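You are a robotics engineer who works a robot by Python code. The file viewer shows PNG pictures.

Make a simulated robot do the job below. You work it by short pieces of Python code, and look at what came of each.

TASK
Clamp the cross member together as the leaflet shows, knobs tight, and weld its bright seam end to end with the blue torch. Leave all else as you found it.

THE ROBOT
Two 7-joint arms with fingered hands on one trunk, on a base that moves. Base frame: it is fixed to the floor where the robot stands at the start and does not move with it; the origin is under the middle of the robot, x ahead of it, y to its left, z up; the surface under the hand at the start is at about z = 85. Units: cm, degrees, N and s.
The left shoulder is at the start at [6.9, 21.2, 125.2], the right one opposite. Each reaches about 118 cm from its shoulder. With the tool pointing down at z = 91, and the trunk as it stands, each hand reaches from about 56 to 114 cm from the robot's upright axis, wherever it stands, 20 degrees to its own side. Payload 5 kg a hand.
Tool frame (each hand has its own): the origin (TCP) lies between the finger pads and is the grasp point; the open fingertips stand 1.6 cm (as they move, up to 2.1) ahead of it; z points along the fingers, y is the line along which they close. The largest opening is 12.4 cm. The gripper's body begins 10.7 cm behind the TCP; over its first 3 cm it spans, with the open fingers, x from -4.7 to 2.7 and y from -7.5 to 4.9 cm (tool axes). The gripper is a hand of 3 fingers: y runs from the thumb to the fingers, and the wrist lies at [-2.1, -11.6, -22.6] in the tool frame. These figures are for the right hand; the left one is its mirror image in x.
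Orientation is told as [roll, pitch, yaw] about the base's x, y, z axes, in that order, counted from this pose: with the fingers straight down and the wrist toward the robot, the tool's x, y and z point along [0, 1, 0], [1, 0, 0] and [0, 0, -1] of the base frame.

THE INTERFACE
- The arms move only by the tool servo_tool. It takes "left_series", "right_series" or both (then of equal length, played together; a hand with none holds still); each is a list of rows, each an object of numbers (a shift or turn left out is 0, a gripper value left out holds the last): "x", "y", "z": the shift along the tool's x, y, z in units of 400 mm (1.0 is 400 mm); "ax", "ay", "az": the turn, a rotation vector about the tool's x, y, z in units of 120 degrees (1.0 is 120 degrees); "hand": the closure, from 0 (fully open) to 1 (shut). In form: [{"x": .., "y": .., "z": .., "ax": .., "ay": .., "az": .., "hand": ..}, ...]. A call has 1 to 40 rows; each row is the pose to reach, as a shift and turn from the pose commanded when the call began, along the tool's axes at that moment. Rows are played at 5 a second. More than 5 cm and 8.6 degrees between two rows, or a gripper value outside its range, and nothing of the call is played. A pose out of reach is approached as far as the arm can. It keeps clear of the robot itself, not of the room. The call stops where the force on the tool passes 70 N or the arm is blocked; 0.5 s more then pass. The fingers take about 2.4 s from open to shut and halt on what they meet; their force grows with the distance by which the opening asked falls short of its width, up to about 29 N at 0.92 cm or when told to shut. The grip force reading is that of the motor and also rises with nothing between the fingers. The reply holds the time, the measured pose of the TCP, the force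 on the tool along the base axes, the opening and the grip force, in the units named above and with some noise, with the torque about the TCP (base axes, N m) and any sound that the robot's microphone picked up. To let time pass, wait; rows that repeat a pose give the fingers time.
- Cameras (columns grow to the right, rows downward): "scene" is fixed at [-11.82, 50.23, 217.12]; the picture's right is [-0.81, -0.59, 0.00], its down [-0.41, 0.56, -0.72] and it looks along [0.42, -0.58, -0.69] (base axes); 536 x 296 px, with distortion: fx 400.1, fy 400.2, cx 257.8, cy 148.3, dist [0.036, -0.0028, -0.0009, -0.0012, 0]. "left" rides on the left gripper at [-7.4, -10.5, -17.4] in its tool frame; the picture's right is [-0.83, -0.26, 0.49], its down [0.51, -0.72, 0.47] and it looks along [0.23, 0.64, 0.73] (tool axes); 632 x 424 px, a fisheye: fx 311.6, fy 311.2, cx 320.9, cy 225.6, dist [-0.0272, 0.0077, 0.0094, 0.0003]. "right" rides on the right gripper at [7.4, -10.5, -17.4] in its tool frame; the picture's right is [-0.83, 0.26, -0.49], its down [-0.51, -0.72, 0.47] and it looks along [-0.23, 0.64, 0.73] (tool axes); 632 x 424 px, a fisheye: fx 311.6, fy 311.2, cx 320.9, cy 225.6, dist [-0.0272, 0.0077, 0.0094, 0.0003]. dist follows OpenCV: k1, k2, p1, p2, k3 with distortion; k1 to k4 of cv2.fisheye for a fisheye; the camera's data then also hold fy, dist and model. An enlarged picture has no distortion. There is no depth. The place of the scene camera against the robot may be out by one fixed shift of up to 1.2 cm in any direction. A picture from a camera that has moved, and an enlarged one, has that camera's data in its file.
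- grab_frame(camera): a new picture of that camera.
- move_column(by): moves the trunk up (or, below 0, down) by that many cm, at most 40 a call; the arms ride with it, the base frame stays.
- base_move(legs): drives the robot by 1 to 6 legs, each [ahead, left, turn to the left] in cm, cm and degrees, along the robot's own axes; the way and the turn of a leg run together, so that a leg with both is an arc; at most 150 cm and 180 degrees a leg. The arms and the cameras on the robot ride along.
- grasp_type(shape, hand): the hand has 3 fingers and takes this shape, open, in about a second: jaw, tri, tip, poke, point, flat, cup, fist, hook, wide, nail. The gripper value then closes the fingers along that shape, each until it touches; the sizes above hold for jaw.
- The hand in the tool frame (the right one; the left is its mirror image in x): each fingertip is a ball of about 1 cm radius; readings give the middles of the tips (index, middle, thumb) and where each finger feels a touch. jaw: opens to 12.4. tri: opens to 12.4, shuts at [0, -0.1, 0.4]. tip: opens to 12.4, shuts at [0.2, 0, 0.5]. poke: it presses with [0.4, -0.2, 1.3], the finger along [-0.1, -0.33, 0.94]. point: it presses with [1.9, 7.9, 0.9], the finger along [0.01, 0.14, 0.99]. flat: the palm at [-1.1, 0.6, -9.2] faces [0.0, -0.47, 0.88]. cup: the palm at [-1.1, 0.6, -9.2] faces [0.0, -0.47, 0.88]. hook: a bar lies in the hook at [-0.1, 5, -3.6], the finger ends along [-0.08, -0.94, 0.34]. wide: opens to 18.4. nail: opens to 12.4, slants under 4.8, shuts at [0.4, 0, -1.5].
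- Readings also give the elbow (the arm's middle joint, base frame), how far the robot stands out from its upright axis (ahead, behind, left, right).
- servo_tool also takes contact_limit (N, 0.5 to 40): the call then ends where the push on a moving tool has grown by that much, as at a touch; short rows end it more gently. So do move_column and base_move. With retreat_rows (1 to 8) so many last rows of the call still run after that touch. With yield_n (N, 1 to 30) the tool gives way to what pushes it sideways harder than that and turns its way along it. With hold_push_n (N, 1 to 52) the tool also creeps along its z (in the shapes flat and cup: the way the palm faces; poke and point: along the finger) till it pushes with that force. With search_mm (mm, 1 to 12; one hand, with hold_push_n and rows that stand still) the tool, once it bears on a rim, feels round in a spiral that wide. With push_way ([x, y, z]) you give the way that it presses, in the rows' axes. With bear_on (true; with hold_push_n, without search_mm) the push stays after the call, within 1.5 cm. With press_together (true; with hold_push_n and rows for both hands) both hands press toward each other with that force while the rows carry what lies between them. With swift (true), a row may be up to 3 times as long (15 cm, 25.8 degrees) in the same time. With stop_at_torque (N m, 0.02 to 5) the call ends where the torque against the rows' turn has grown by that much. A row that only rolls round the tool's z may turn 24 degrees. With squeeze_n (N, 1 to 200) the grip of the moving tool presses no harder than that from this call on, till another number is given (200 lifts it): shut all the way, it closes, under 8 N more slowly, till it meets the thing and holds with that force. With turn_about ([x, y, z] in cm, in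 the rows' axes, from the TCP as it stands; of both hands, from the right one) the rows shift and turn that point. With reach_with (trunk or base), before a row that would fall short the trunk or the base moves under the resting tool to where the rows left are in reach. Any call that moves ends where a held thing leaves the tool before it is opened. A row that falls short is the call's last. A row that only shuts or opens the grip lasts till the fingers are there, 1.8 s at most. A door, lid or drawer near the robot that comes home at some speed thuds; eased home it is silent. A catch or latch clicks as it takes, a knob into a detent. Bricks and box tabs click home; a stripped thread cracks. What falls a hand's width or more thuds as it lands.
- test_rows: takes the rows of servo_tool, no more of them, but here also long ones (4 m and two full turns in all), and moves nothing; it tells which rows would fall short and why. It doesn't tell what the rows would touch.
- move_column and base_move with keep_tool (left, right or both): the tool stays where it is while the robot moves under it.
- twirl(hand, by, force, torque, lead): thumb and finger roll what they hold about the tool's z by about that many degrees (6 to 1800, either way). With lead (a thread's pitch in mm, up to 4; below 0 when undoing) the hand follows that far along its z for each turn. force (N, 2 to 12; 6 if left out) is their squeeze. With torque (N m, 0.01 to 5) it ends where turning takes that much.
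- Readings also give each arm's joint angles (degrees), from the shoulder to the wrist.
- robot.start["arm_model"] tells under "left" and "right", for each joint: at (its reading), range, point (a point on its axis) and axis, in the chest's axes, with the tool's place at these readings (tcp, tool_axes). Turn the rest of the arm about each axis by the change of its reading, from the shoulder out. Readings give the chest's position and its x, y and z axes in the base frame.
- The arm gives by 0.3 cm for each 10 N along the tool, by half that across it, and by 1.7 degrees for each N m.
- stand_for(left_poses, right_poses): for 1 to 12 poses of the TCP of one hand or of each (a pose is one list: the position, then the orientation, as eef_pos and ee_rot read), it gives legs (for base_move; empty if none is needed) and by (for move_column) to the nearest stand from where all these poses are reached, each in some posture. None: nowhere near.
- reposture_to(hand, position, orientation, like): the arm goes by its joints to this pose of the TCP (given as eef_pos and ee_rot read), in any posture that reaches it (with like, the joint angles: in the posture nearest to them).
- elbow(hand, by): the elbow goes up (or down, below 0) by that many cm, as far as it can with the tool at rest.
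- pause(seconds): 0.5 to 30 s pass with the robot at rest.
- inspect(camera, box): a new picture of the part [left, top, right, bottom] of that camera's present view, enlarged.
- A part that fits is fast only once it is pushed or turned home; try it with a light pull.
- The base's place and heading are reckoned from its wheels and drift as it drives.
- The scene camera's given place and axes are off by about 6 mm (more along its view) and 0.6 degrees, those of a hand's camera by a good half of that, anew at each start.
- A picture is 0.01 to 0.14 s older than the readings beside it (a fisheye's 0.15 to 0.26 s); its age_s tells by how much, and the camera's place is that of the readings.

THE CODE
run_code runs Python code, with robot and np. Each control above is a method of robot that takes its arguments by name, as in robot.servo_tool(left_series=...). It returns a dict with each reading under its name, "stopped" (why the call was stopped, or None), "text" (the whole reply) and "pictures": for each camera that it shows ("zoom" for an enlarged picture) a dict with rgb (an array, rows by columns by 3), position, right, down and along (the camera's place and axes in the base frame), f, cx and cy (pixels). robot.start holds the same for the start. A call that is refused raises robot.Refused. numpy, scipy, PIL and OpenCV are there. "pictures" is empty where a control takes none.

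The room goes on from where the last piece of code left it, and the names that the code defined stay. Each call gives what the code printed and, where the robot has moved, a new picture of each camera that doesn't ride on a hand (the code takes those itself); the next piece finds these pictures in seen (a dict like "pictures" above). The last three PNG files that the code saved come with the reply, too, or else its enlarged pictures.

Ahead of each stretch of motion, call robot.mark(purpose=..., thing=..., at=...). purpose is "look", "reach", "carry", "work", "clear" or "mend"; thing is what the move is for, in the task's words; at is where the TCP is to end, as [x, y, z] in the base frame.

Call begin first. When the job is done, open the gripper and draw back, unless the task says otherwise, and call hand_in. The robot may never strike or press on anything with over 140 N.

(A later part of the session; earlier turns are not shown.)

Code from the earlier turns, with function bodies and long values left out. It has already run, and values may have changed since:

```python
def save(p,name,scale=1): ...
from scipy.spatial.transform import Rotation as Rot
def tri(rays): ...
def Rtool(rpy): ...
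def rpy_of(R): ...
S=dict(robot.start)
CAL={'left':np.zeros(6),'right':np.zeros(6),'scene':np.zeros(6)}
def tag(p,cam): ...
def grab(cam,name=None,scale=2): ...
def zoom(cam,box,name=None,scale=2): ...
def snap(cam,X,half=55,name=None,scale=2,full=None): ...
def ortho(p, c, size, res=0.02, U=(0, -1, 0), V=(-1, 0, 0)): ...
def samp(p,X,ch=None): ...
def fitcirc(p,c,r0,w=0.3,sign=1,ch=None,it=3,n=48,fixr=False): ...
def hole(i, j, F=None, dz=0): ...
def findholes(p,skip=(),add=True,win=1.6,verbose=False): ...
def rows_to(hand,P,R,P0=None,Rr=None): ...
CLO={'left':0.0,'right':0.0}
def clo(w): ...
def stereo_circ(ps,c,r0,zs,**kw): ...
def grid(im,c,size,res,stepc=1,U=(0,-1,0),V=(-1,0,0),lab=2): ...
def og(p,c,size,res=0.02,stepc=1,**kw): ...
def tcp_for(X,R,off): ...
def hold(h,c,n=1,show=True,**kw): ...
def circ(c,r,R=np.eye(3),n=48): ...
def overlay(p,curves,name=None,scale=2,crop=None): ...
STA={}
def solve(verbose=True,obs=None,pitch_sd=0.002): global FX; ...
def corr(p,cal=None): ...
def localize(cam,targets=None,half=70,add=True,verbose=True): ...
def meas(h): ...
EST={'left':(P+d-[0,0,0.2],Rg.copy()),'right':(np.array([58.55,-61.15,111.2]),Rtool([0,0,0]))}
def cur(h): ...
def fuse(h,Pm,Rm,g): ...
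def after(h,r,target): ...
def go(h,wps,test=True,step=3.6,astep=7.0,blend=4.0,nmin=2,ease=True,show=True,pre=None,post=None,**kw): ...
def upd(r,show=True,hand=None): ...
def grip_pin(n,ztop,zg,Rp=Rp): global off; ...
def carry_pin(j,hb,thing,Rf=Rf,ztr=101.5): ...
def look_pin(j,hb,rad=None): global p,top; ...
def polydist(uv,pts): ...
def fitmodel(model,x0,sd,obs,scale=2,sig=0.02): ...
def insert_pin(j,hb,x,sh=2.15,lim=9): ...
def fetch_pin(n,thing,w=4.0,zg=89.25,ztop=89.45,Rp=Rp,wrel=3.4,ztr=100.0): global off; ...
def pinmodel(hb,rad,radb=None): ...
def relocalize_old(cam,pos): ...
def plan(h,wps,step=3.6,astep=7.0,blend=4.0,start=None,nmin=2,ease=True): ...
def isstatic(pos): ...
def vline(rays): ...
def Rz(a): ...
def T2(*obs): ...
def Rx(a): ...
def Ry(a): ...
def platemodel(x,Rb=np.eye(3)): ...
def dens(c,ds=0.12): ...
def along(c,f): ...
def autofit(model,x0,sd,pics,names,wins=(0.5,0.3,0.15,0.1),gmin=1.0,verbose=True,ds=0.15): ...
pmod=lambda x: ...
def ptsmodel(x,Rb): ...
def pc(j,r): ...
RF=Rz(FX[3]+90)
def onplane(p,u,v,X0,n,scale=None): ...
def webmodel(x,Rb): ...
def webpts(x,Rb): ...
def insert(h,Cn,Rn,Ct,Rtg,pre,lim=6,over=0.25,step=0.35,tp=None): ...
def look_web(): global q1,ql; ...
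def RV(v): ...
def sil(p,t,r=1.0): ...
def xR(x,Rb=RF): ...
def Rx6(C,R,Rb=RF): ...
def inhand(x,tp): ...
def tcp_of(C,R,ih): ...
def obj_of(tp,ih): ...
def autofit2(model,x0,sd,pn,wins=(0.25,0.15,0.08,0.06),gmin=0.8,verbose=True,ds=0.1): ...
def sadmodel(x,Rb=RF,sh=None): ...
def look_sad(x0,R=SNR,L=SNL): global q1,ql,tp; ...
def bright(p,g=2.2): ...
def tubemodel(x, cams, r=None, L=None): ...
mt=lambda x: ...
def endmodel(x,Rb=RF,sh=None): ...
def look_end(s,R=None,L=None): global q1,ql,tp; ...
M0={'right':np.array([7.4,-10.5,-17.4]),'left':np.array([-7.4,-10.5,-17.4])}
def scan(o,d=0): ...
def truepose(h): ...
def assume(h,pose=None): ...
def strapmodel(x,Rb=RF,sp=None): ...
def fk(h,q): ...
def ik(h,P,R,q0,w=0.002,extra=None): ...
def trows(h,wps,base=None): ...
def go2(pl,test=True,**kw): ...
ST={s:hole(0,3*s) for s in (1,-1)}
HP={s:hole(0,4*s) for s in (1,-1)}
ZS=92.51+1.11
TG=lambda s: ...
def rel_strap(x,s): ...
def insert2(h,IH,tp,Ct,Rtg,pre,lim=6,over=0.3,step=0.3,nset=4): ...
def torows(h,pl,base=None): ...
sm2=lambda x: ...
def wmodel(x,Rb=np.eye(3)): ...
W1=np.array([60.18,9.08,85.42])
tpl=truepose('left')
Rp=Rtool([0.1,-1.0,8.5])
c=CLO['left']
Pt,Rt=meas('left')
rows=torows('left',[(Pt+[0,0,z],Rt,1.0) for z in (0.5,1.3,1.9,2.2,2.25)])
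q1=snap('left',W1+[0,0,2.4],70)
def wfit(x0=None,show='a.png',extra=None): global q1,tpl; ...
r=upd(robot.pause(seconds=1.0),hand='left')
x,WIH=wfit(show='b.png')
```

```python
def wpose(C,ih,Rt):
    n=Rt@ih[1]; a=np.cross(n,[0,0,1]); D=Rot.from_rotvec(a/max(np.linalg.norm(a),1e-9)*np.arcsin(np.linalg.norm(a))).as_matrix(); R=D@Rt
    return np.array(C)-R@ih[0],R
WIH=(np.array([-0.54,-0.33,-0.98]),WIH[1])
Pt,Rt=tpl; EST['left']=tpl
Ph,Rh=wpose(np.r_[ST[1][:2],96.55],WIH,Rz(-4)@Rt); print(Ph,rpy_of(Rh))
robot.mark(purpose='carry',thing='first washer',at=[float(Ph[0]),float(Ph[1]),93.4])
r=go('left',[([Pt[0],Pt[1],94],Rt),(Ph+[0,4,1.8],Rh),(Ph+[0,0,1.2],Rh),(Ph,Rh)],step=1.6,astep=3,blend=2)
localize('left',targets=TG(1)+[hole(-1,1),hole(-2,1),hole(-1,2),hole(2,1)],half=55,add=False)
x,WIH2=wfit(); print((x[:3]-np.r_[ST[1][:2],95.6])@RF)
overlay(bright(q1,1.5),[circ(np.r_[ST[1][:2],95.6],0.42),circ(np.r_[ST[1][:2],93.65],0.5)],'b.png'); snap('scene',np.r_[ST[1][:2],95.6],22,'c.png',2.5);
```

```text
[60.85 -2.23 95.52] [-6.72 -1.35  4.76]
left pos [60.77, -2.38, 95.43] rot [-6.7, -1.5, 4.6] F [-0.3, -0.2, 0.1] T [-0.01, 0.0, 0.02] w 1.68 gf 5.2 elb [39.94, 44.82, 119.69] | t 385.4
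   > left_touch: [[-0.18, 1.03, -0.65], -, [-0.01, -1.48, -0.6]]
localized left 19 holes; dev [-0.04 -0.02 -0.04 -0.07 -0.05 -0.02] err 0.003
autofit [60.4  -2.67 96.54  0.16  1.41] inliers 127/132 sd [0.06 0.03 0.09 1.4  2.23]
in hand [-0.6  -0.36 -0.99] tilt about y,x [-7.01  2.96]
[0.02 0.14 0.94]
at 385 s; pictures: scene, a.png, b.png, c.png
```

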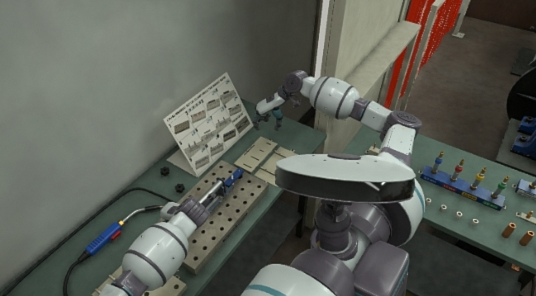

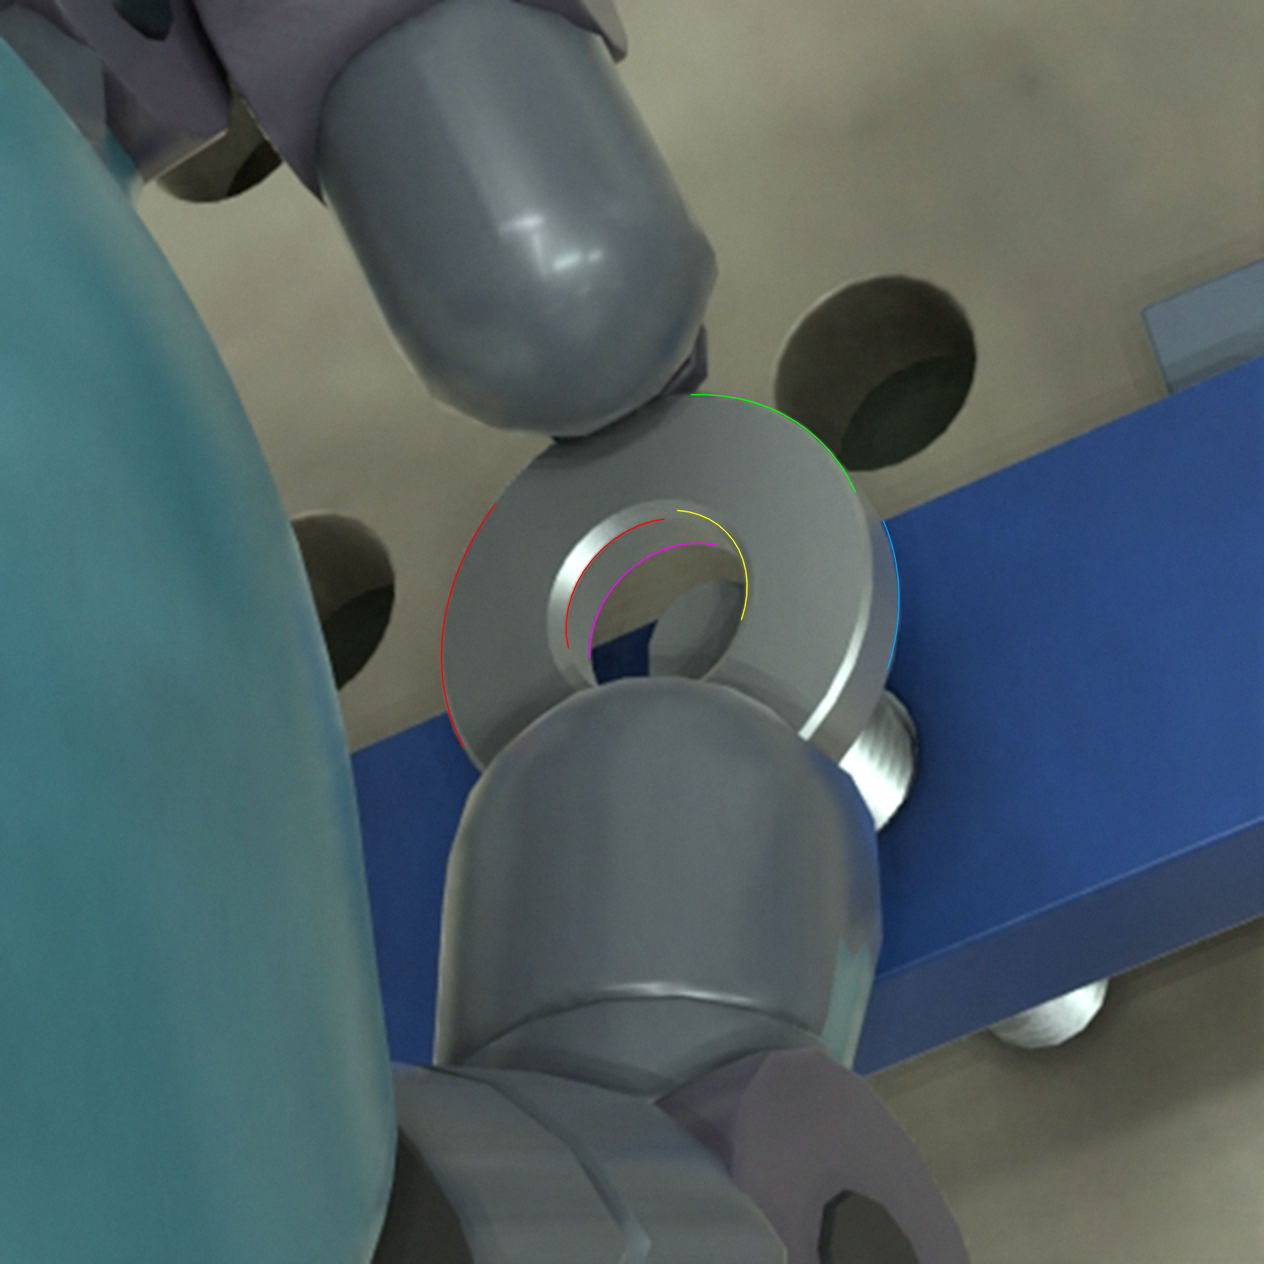

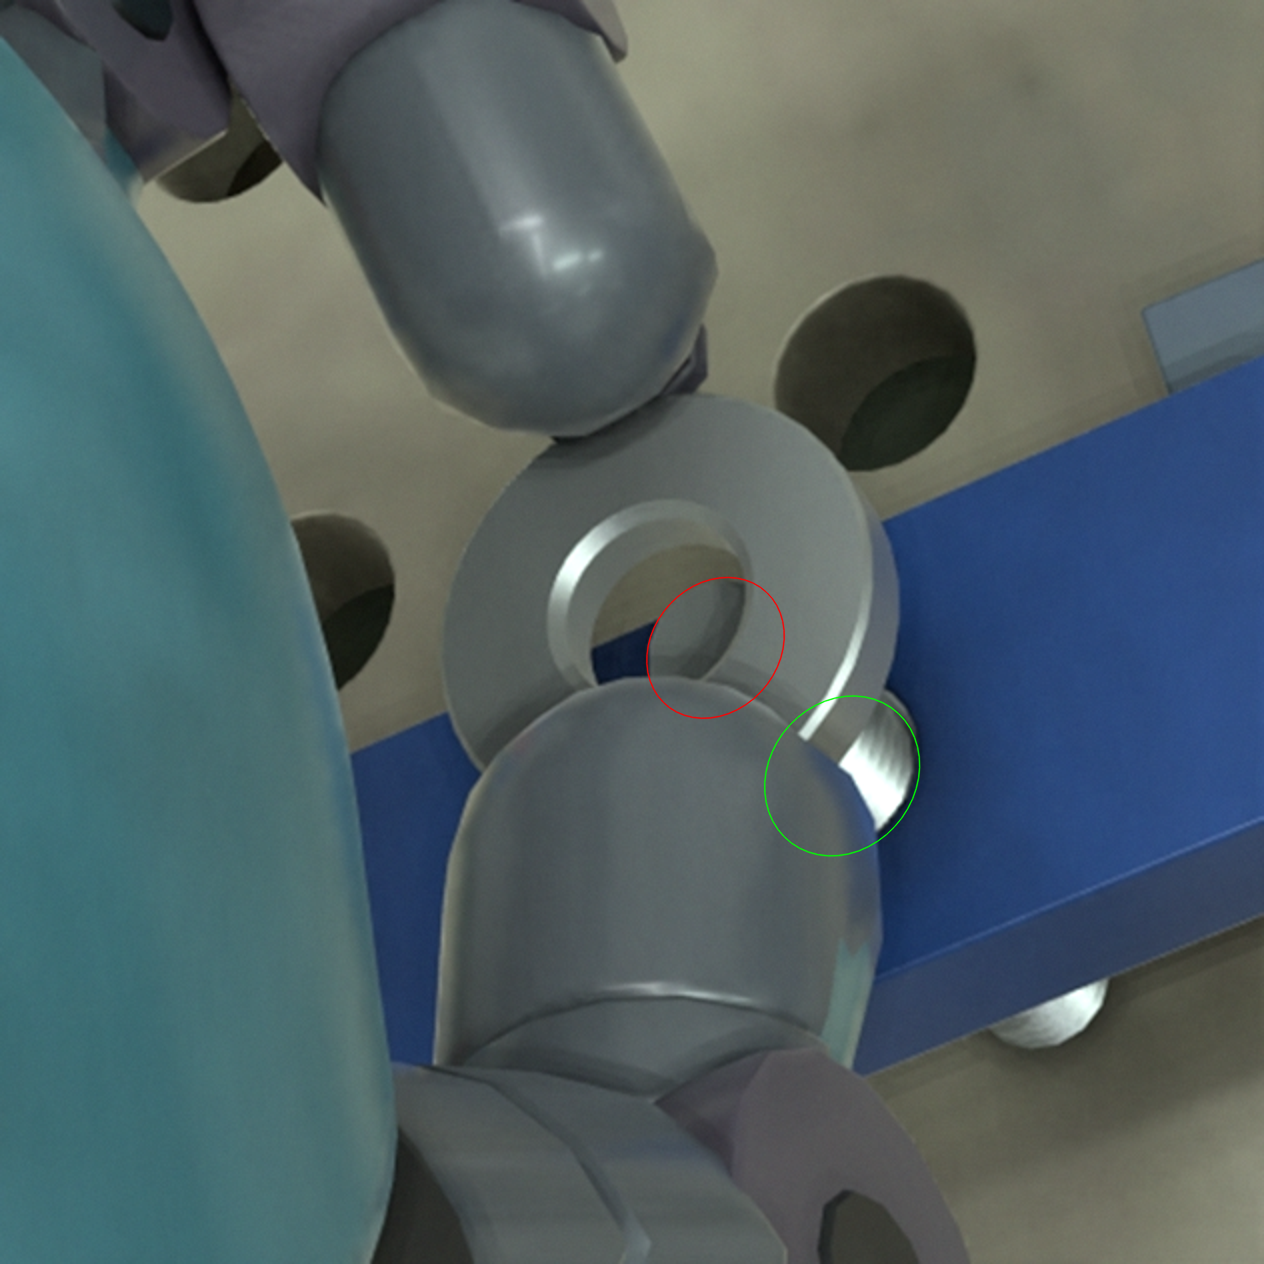

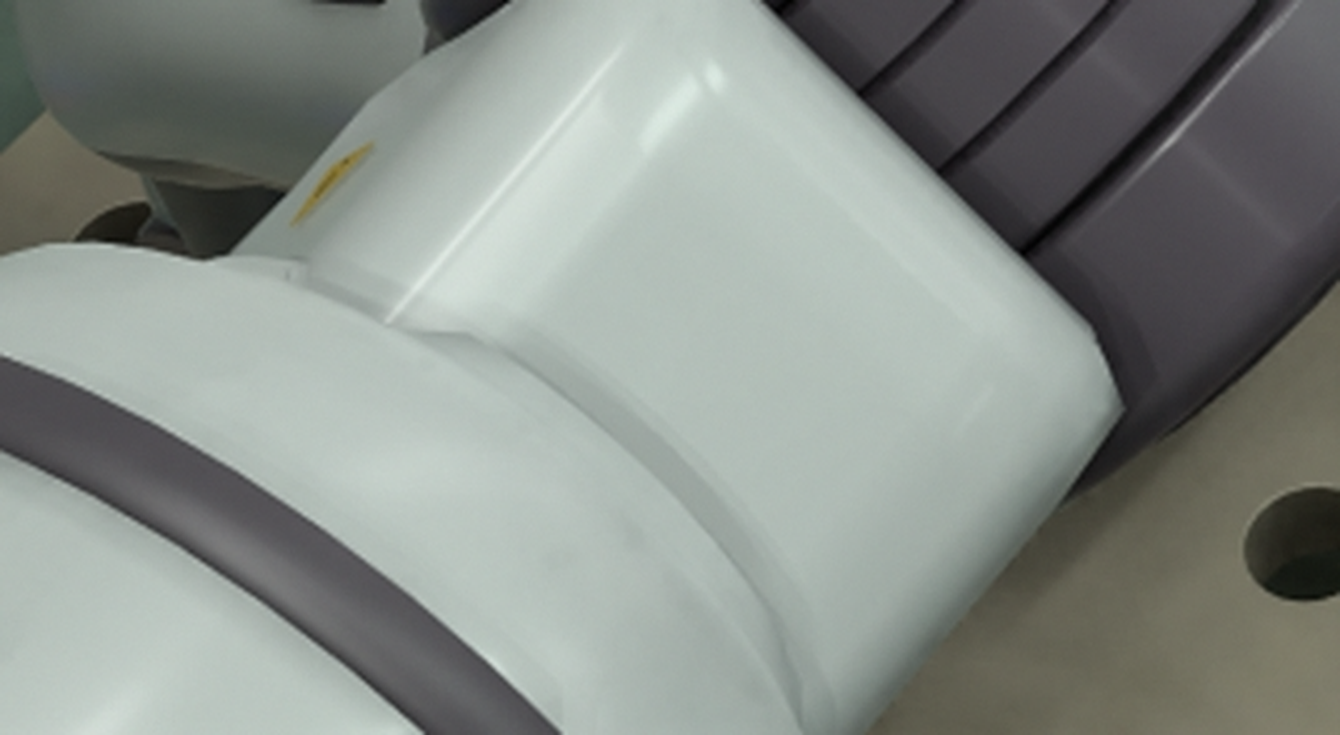

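```python
IH=inhand(np.r_[x[:3]+[0.025,0.01,-0.04],0,0,0],tpl)
r,Pf,Rf=insert2('left',IH,tpl,np.r_[ST[1][:2],94.25],RF,pre=2.0,lim=2.5,over=0.0,step=0.2)
localize('left',targets=TG(1)+[hole(-1,1),hole(-2,1),hole(-1,2),hole(2,1)],half=55,add=False)
WIH=WIH2; x,WIH2=wfit(); print((x[:3]-np.r_[ST[1][:2],95.6])@RF)
```

```text
shift [ 0.12 -0.02 -0.25] turn [0. 0. 0.]
left pos [60.91, -2.33, 95.26] rot [-6.8, -1.5, 4.6] F [-0.4, -0.2, -0.2] T [-0.02, -0.01, 0.05] w 1.64 gf 5.3 elb [40.2, 44.95, 119.51] | t 387.2
   > left_touch: [[-0.21, 0.97, -0.67], -, [-0.15, -1.45, -0.63]]
   > stopped in row 6 (left hand): the force on the tool changed by as much as was asked; the commanded pose now lies on the row's line, as far along as the tool got
short by [ 0.05 -0.14  2.01]
localized left 18 holes; dev [-0.08  0.03 -0.05 -0.11 -0.01 -0.11] err 0.003
autofit [60.46 -2.75 96.32 -1.48  1.16] inliers 127/133 sd [0.06 0.03 0.09 1.33 2.15]
in hand [-0.62 -0.37 -1.02] tilt about y,x [-5.43  2.87]
[-0.06  0.08  0.72]
at 387 s; pictures: scene, a.png
```

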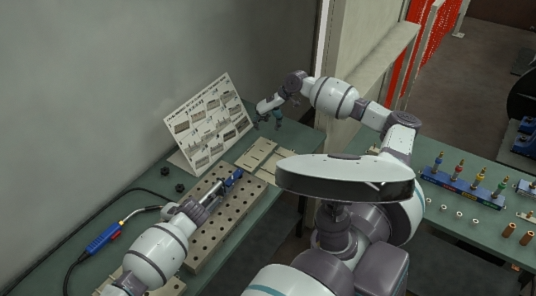

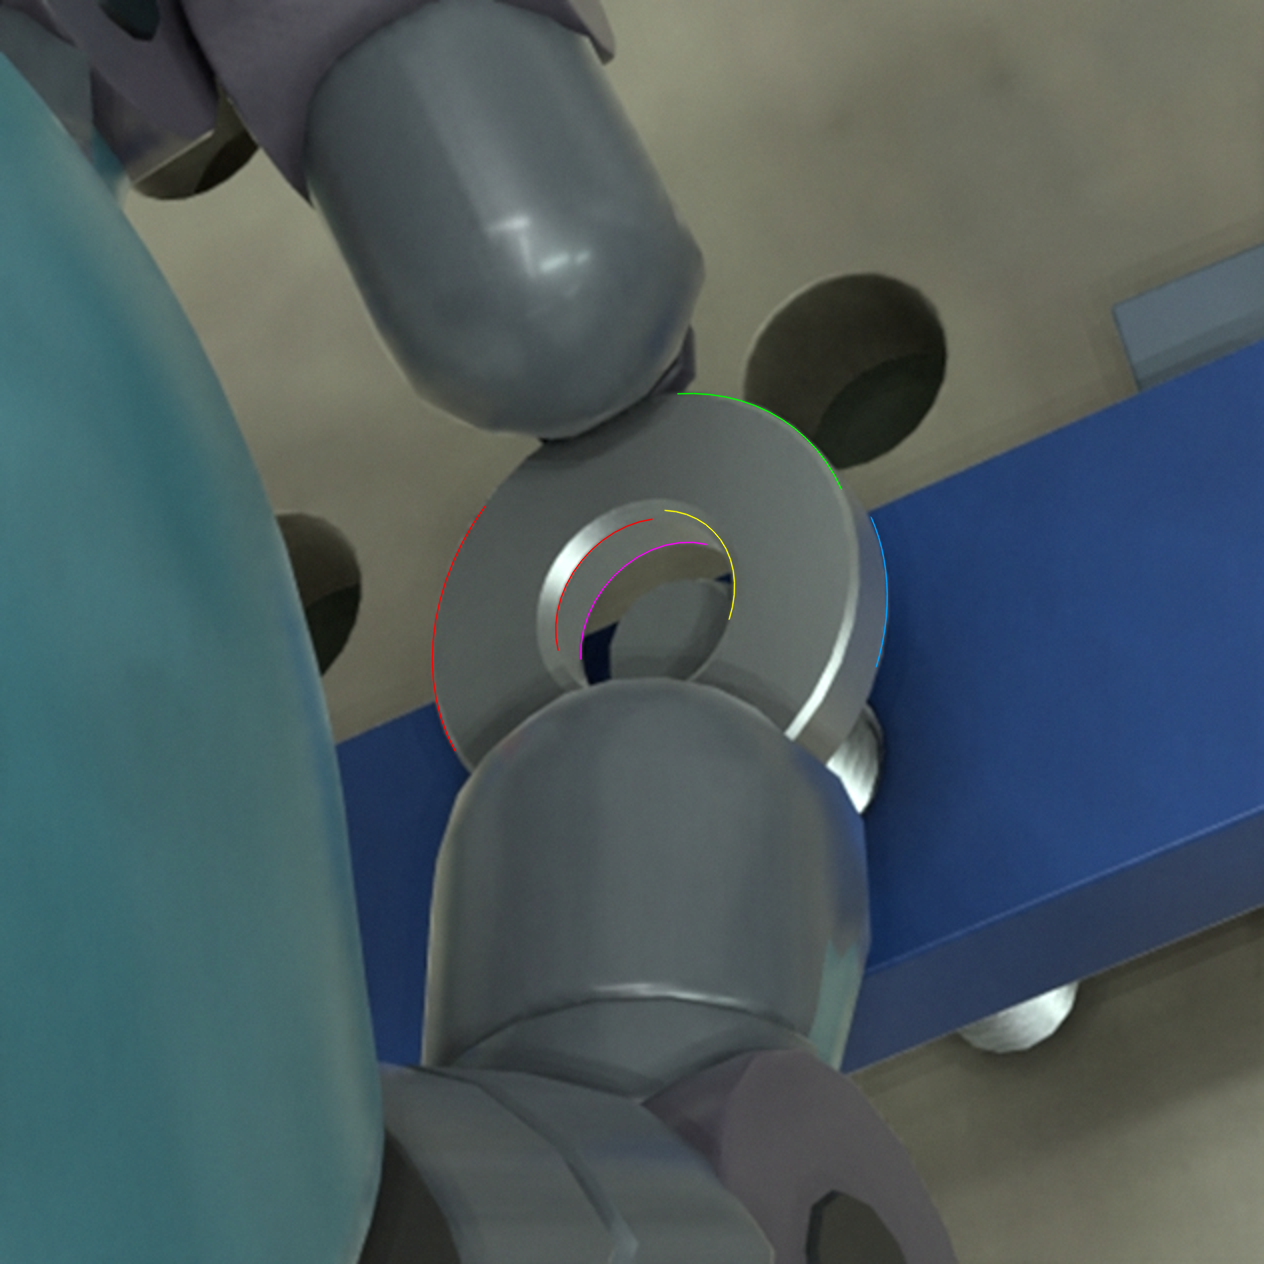

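```python
def wfix(ih,z=-0.80):
    d=ih-(M0['left']+CAL['left'][:3]); return ih+d*(z-ih[2])/d[2]
c=wfix(WIH2[0]); C=tpl[0]+tpl[1]@c; print(c,(C-np.r_[ST[1][:2],95.6])@RF)
IH=inhand(np.r_[C,0,0,0],tpl)
r,Pf,Rf=insert2('left',IH,tpl,np.r_[ST[1][:2],94.25],RF,pre=C[2]-94.25,lim=4,over=0.0,step=0.2,nset=3)
localize('left',targets=TG(1)+[hole(-1,1),hole(-2,1),hole(-1,2),hole(2,1)],half=55,add=False)
WIH=WIH2; x,WIH2=wfit(); print((tpl[0]+tpl[1]@wfix(WIH2[0])-np.r_[ST[1][:2],95.6])@RF)
```

```text
[-0.53 -0.23 -0.8 ] [ 0.01 -0.05  0.49]
shift [-0.05 -0.01  0.  ] turn [ 0. -0.  0.]
left pos [60.81, -2.49, 93.37] rot [-6.8, -1.5, 4.6] F [-0.7, 0.5, 1.3] T [0.01, 0.04, -0.02] w 1.64 gf 5.3 elb [39.54, 44.79, 118.6] | t 390.1
   > left_touch: [[-0.06, 0.97, -0.56], -, [-0.13, -1.48, -0.62]]
short by [ 0.05 -0.25 -0.03]
localized left 11 holes; dev [-0.02  0.07 -0.07 -0.08 -0.01 -0.02] err 0.002
autofit [60.53 -2.63 94.49 -5.75  7.86] inliers 107/125 sd [0.07 0.03 0.1  1.24 2.24]
in hand [-0.54 -0.24 -0.98] tilt about y,x [-1.64  9.86]
[ 0.12 -0.11 -1.29]
at 390 s; pictures: scene, a.png
```

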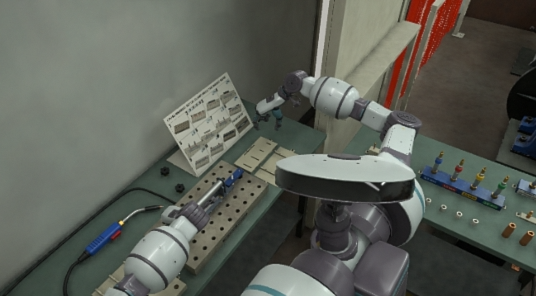

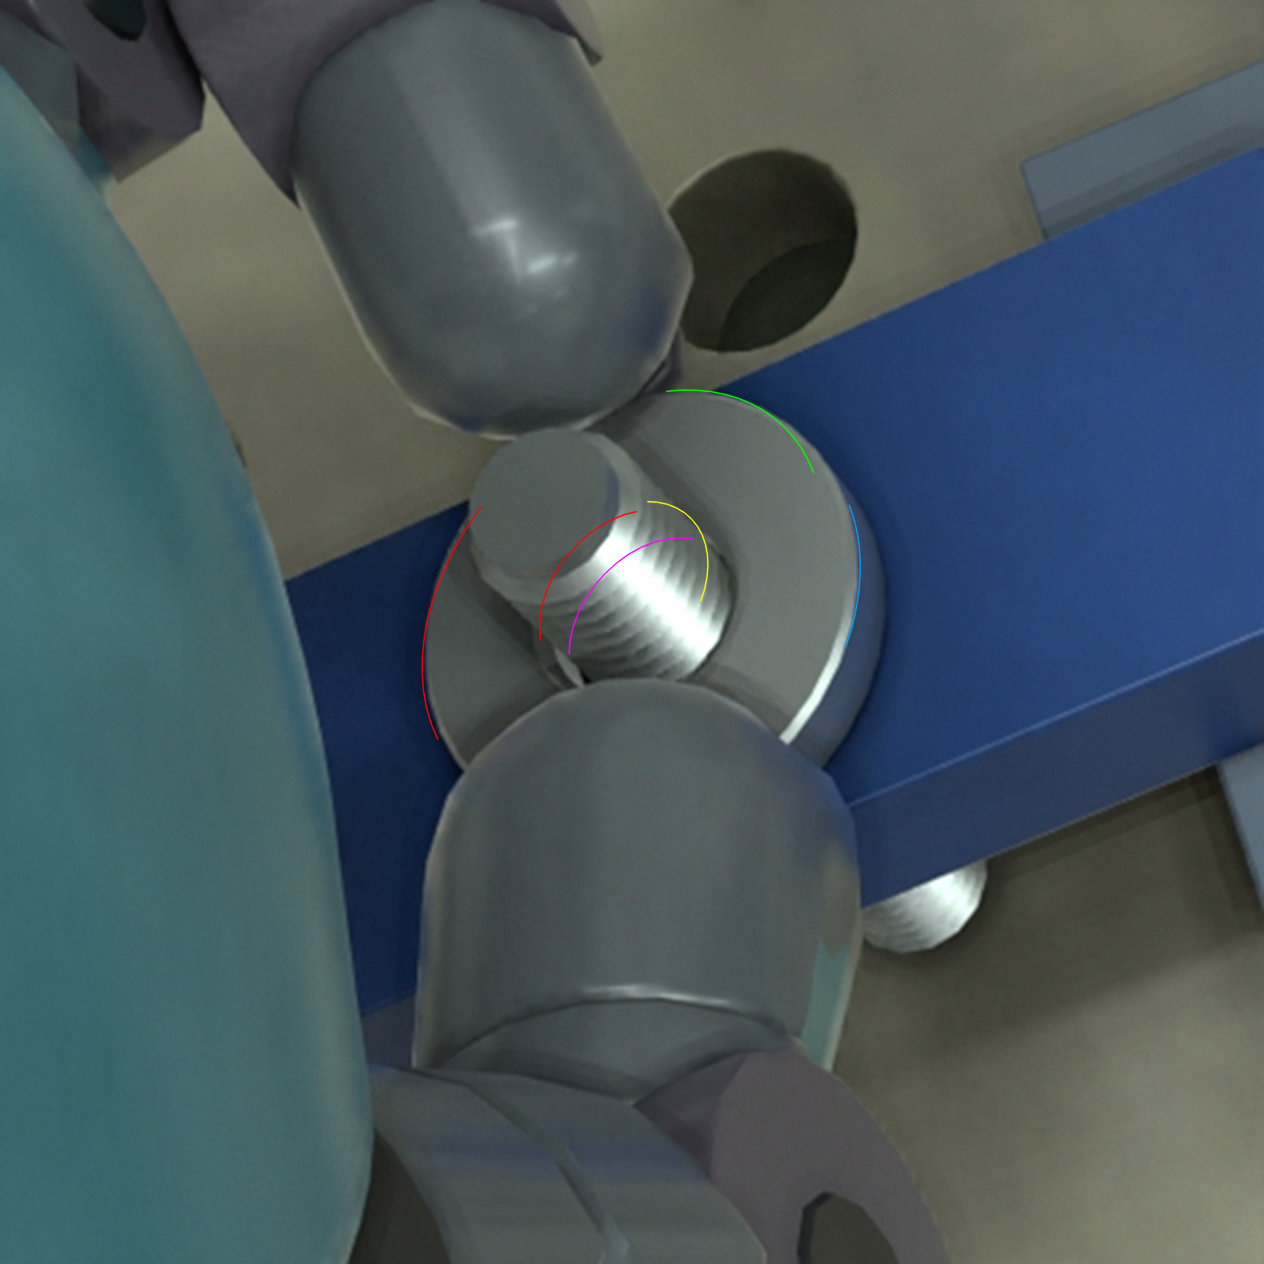

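```python
import inspect
print(ST, HP, ZS)
pl_=grab('left','a.png'); 
pr_=snap('right',np.r_[ST[1][:2],94],40,'b.png')
ps_=grab('scene','c.png',2.5)
print(meas('left'),meas('right'),CLO)
```

```text
{1: array([60.54, -2.68, 89.9 ]), -1: array([ 61.29, -32.67,  89.9 ])} {1: array([60.41,  2.31, 89.9 ]), -1: array([ 61.41, -37.67,  89.9 ])} 93.62
(array([60.81, -2.49, 93.37]), array([[-0.08,  1.  ,  0.04],
       [ 0.99,  0.08, -0.12],
       [-0.12,  0.03, -0.99]])) (array([ 62.04, -59.04, 102.01]), array([[-0.57,  0.82, -0.  ],
       [ 0.82,  0.57,  0.  ],
       [ 0.  , -0.  , -1.  ]])) {'left': 1.0, 'right': 0.5161290322580645}
at 390 s; pictures: a.png, b.png, c.png
```

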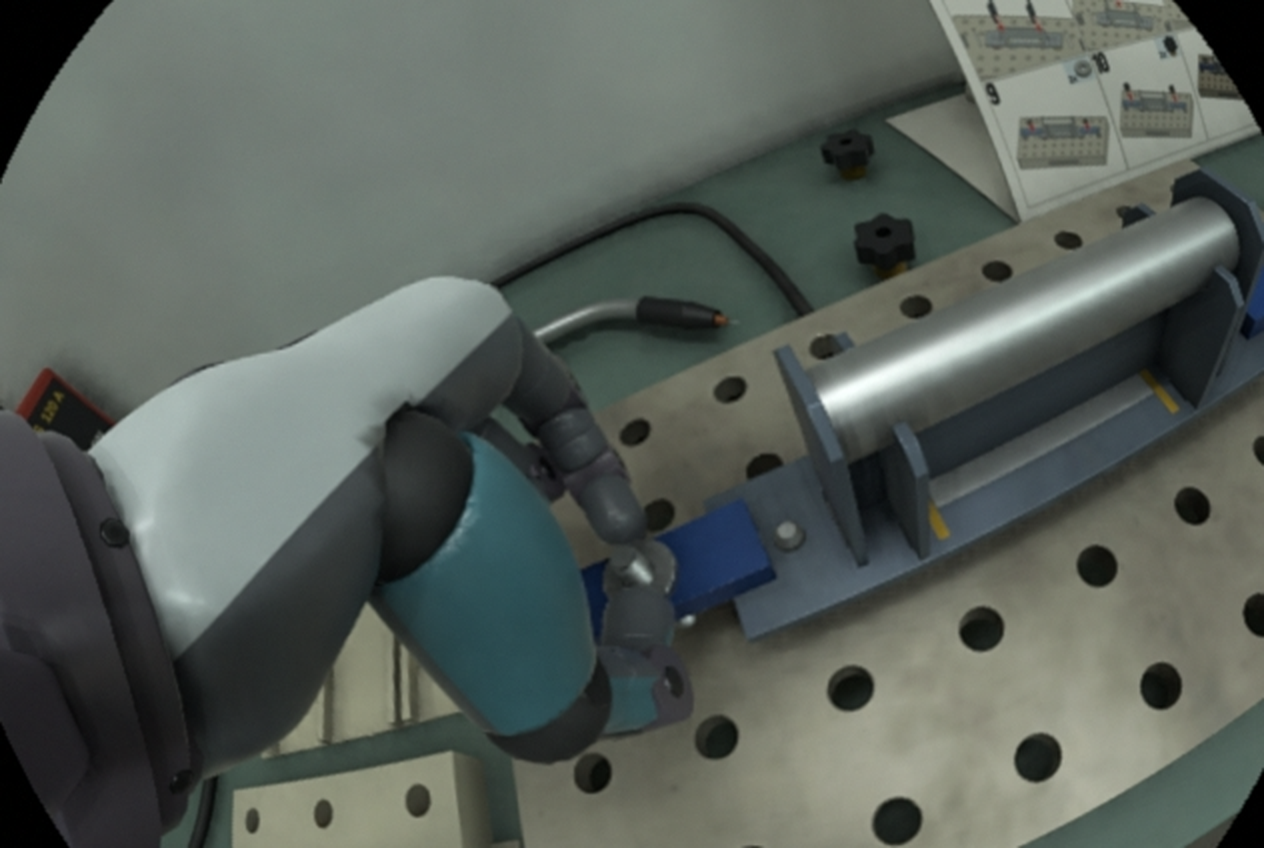

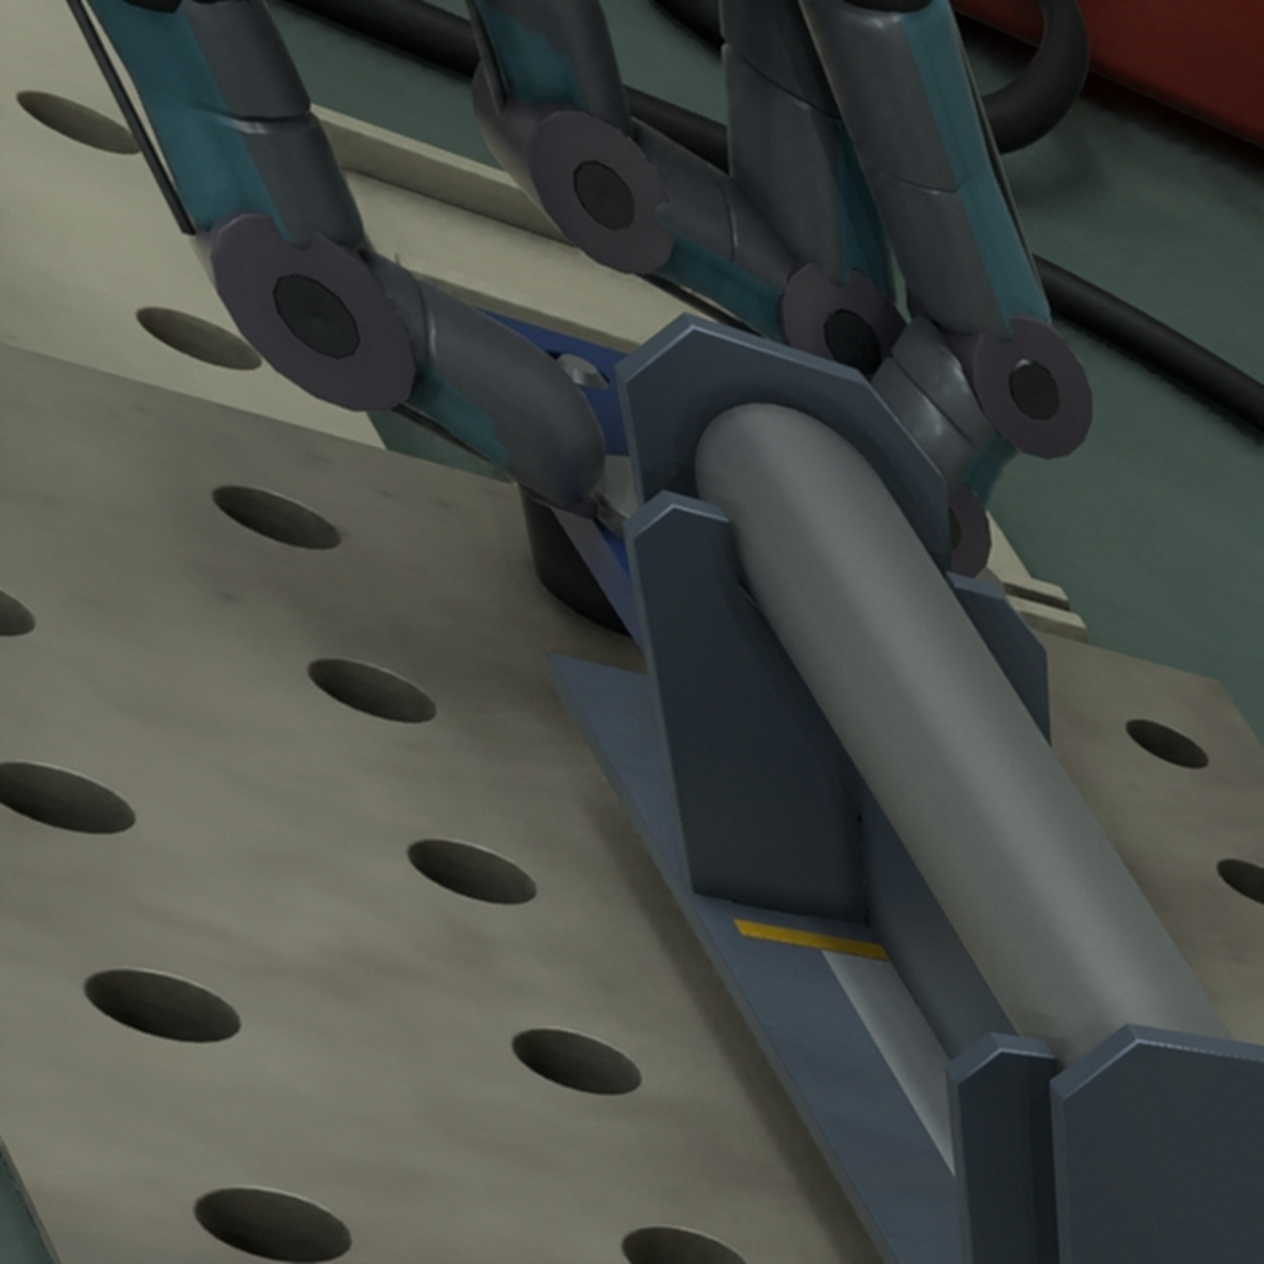

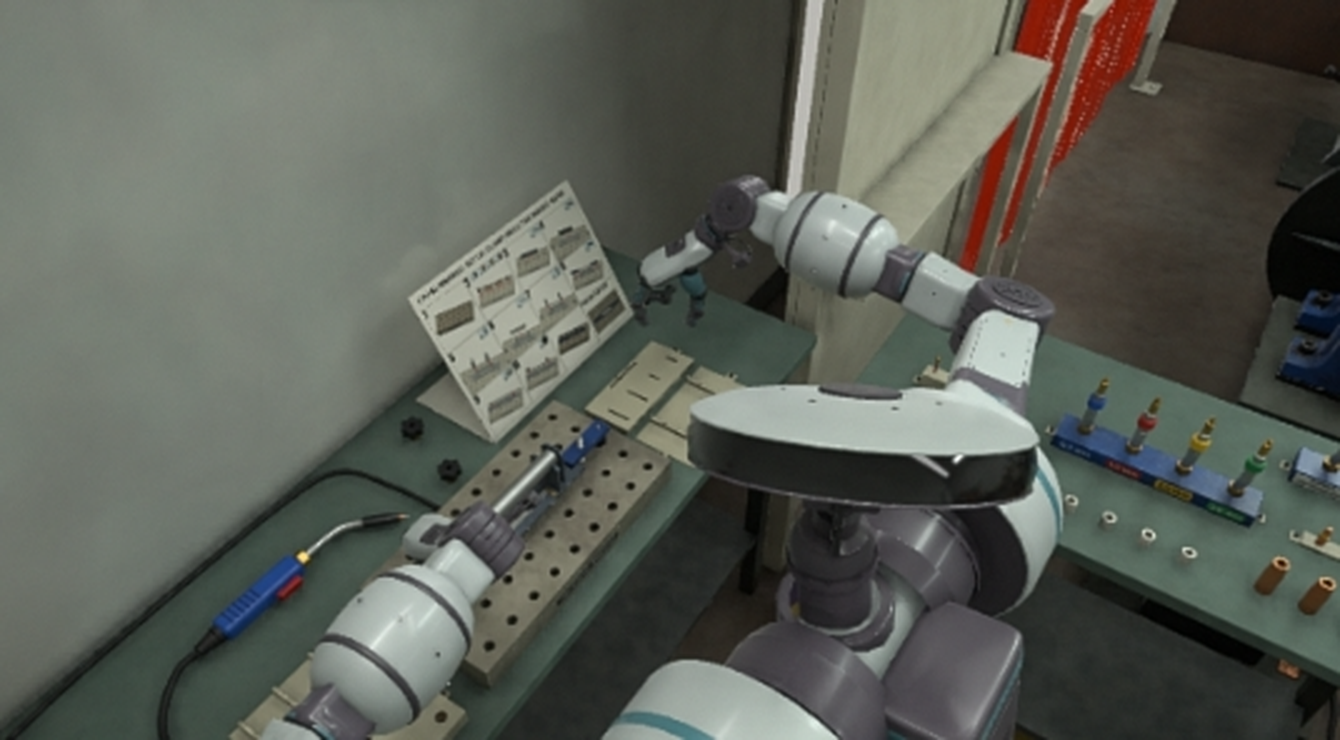

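```python
print((('left',tuple(pl_['raw'][0])) in STA), (('right',tuple(pr_['raw'][0])) in STA))
print(localize('left',targets=TG(1),half=55,add=False))
kA1=snap('left',[78.5,-18.7,87],26,'a.png'); kB1=snap('left',[90.5,-22.1,87],26,'b.png'); tT1=snap('left',[81,-6,86],55,'c.png')
```

```text
True False
localized left 5 holes; dev [-0.02  0.06 -0.06 -0.09  0.01 -0.02] err 0.001
[-0.02  0.06 -0.06 -0.09  0.01 -0.02]
at 390 s; pictures: a.png, b.png, c.png
```

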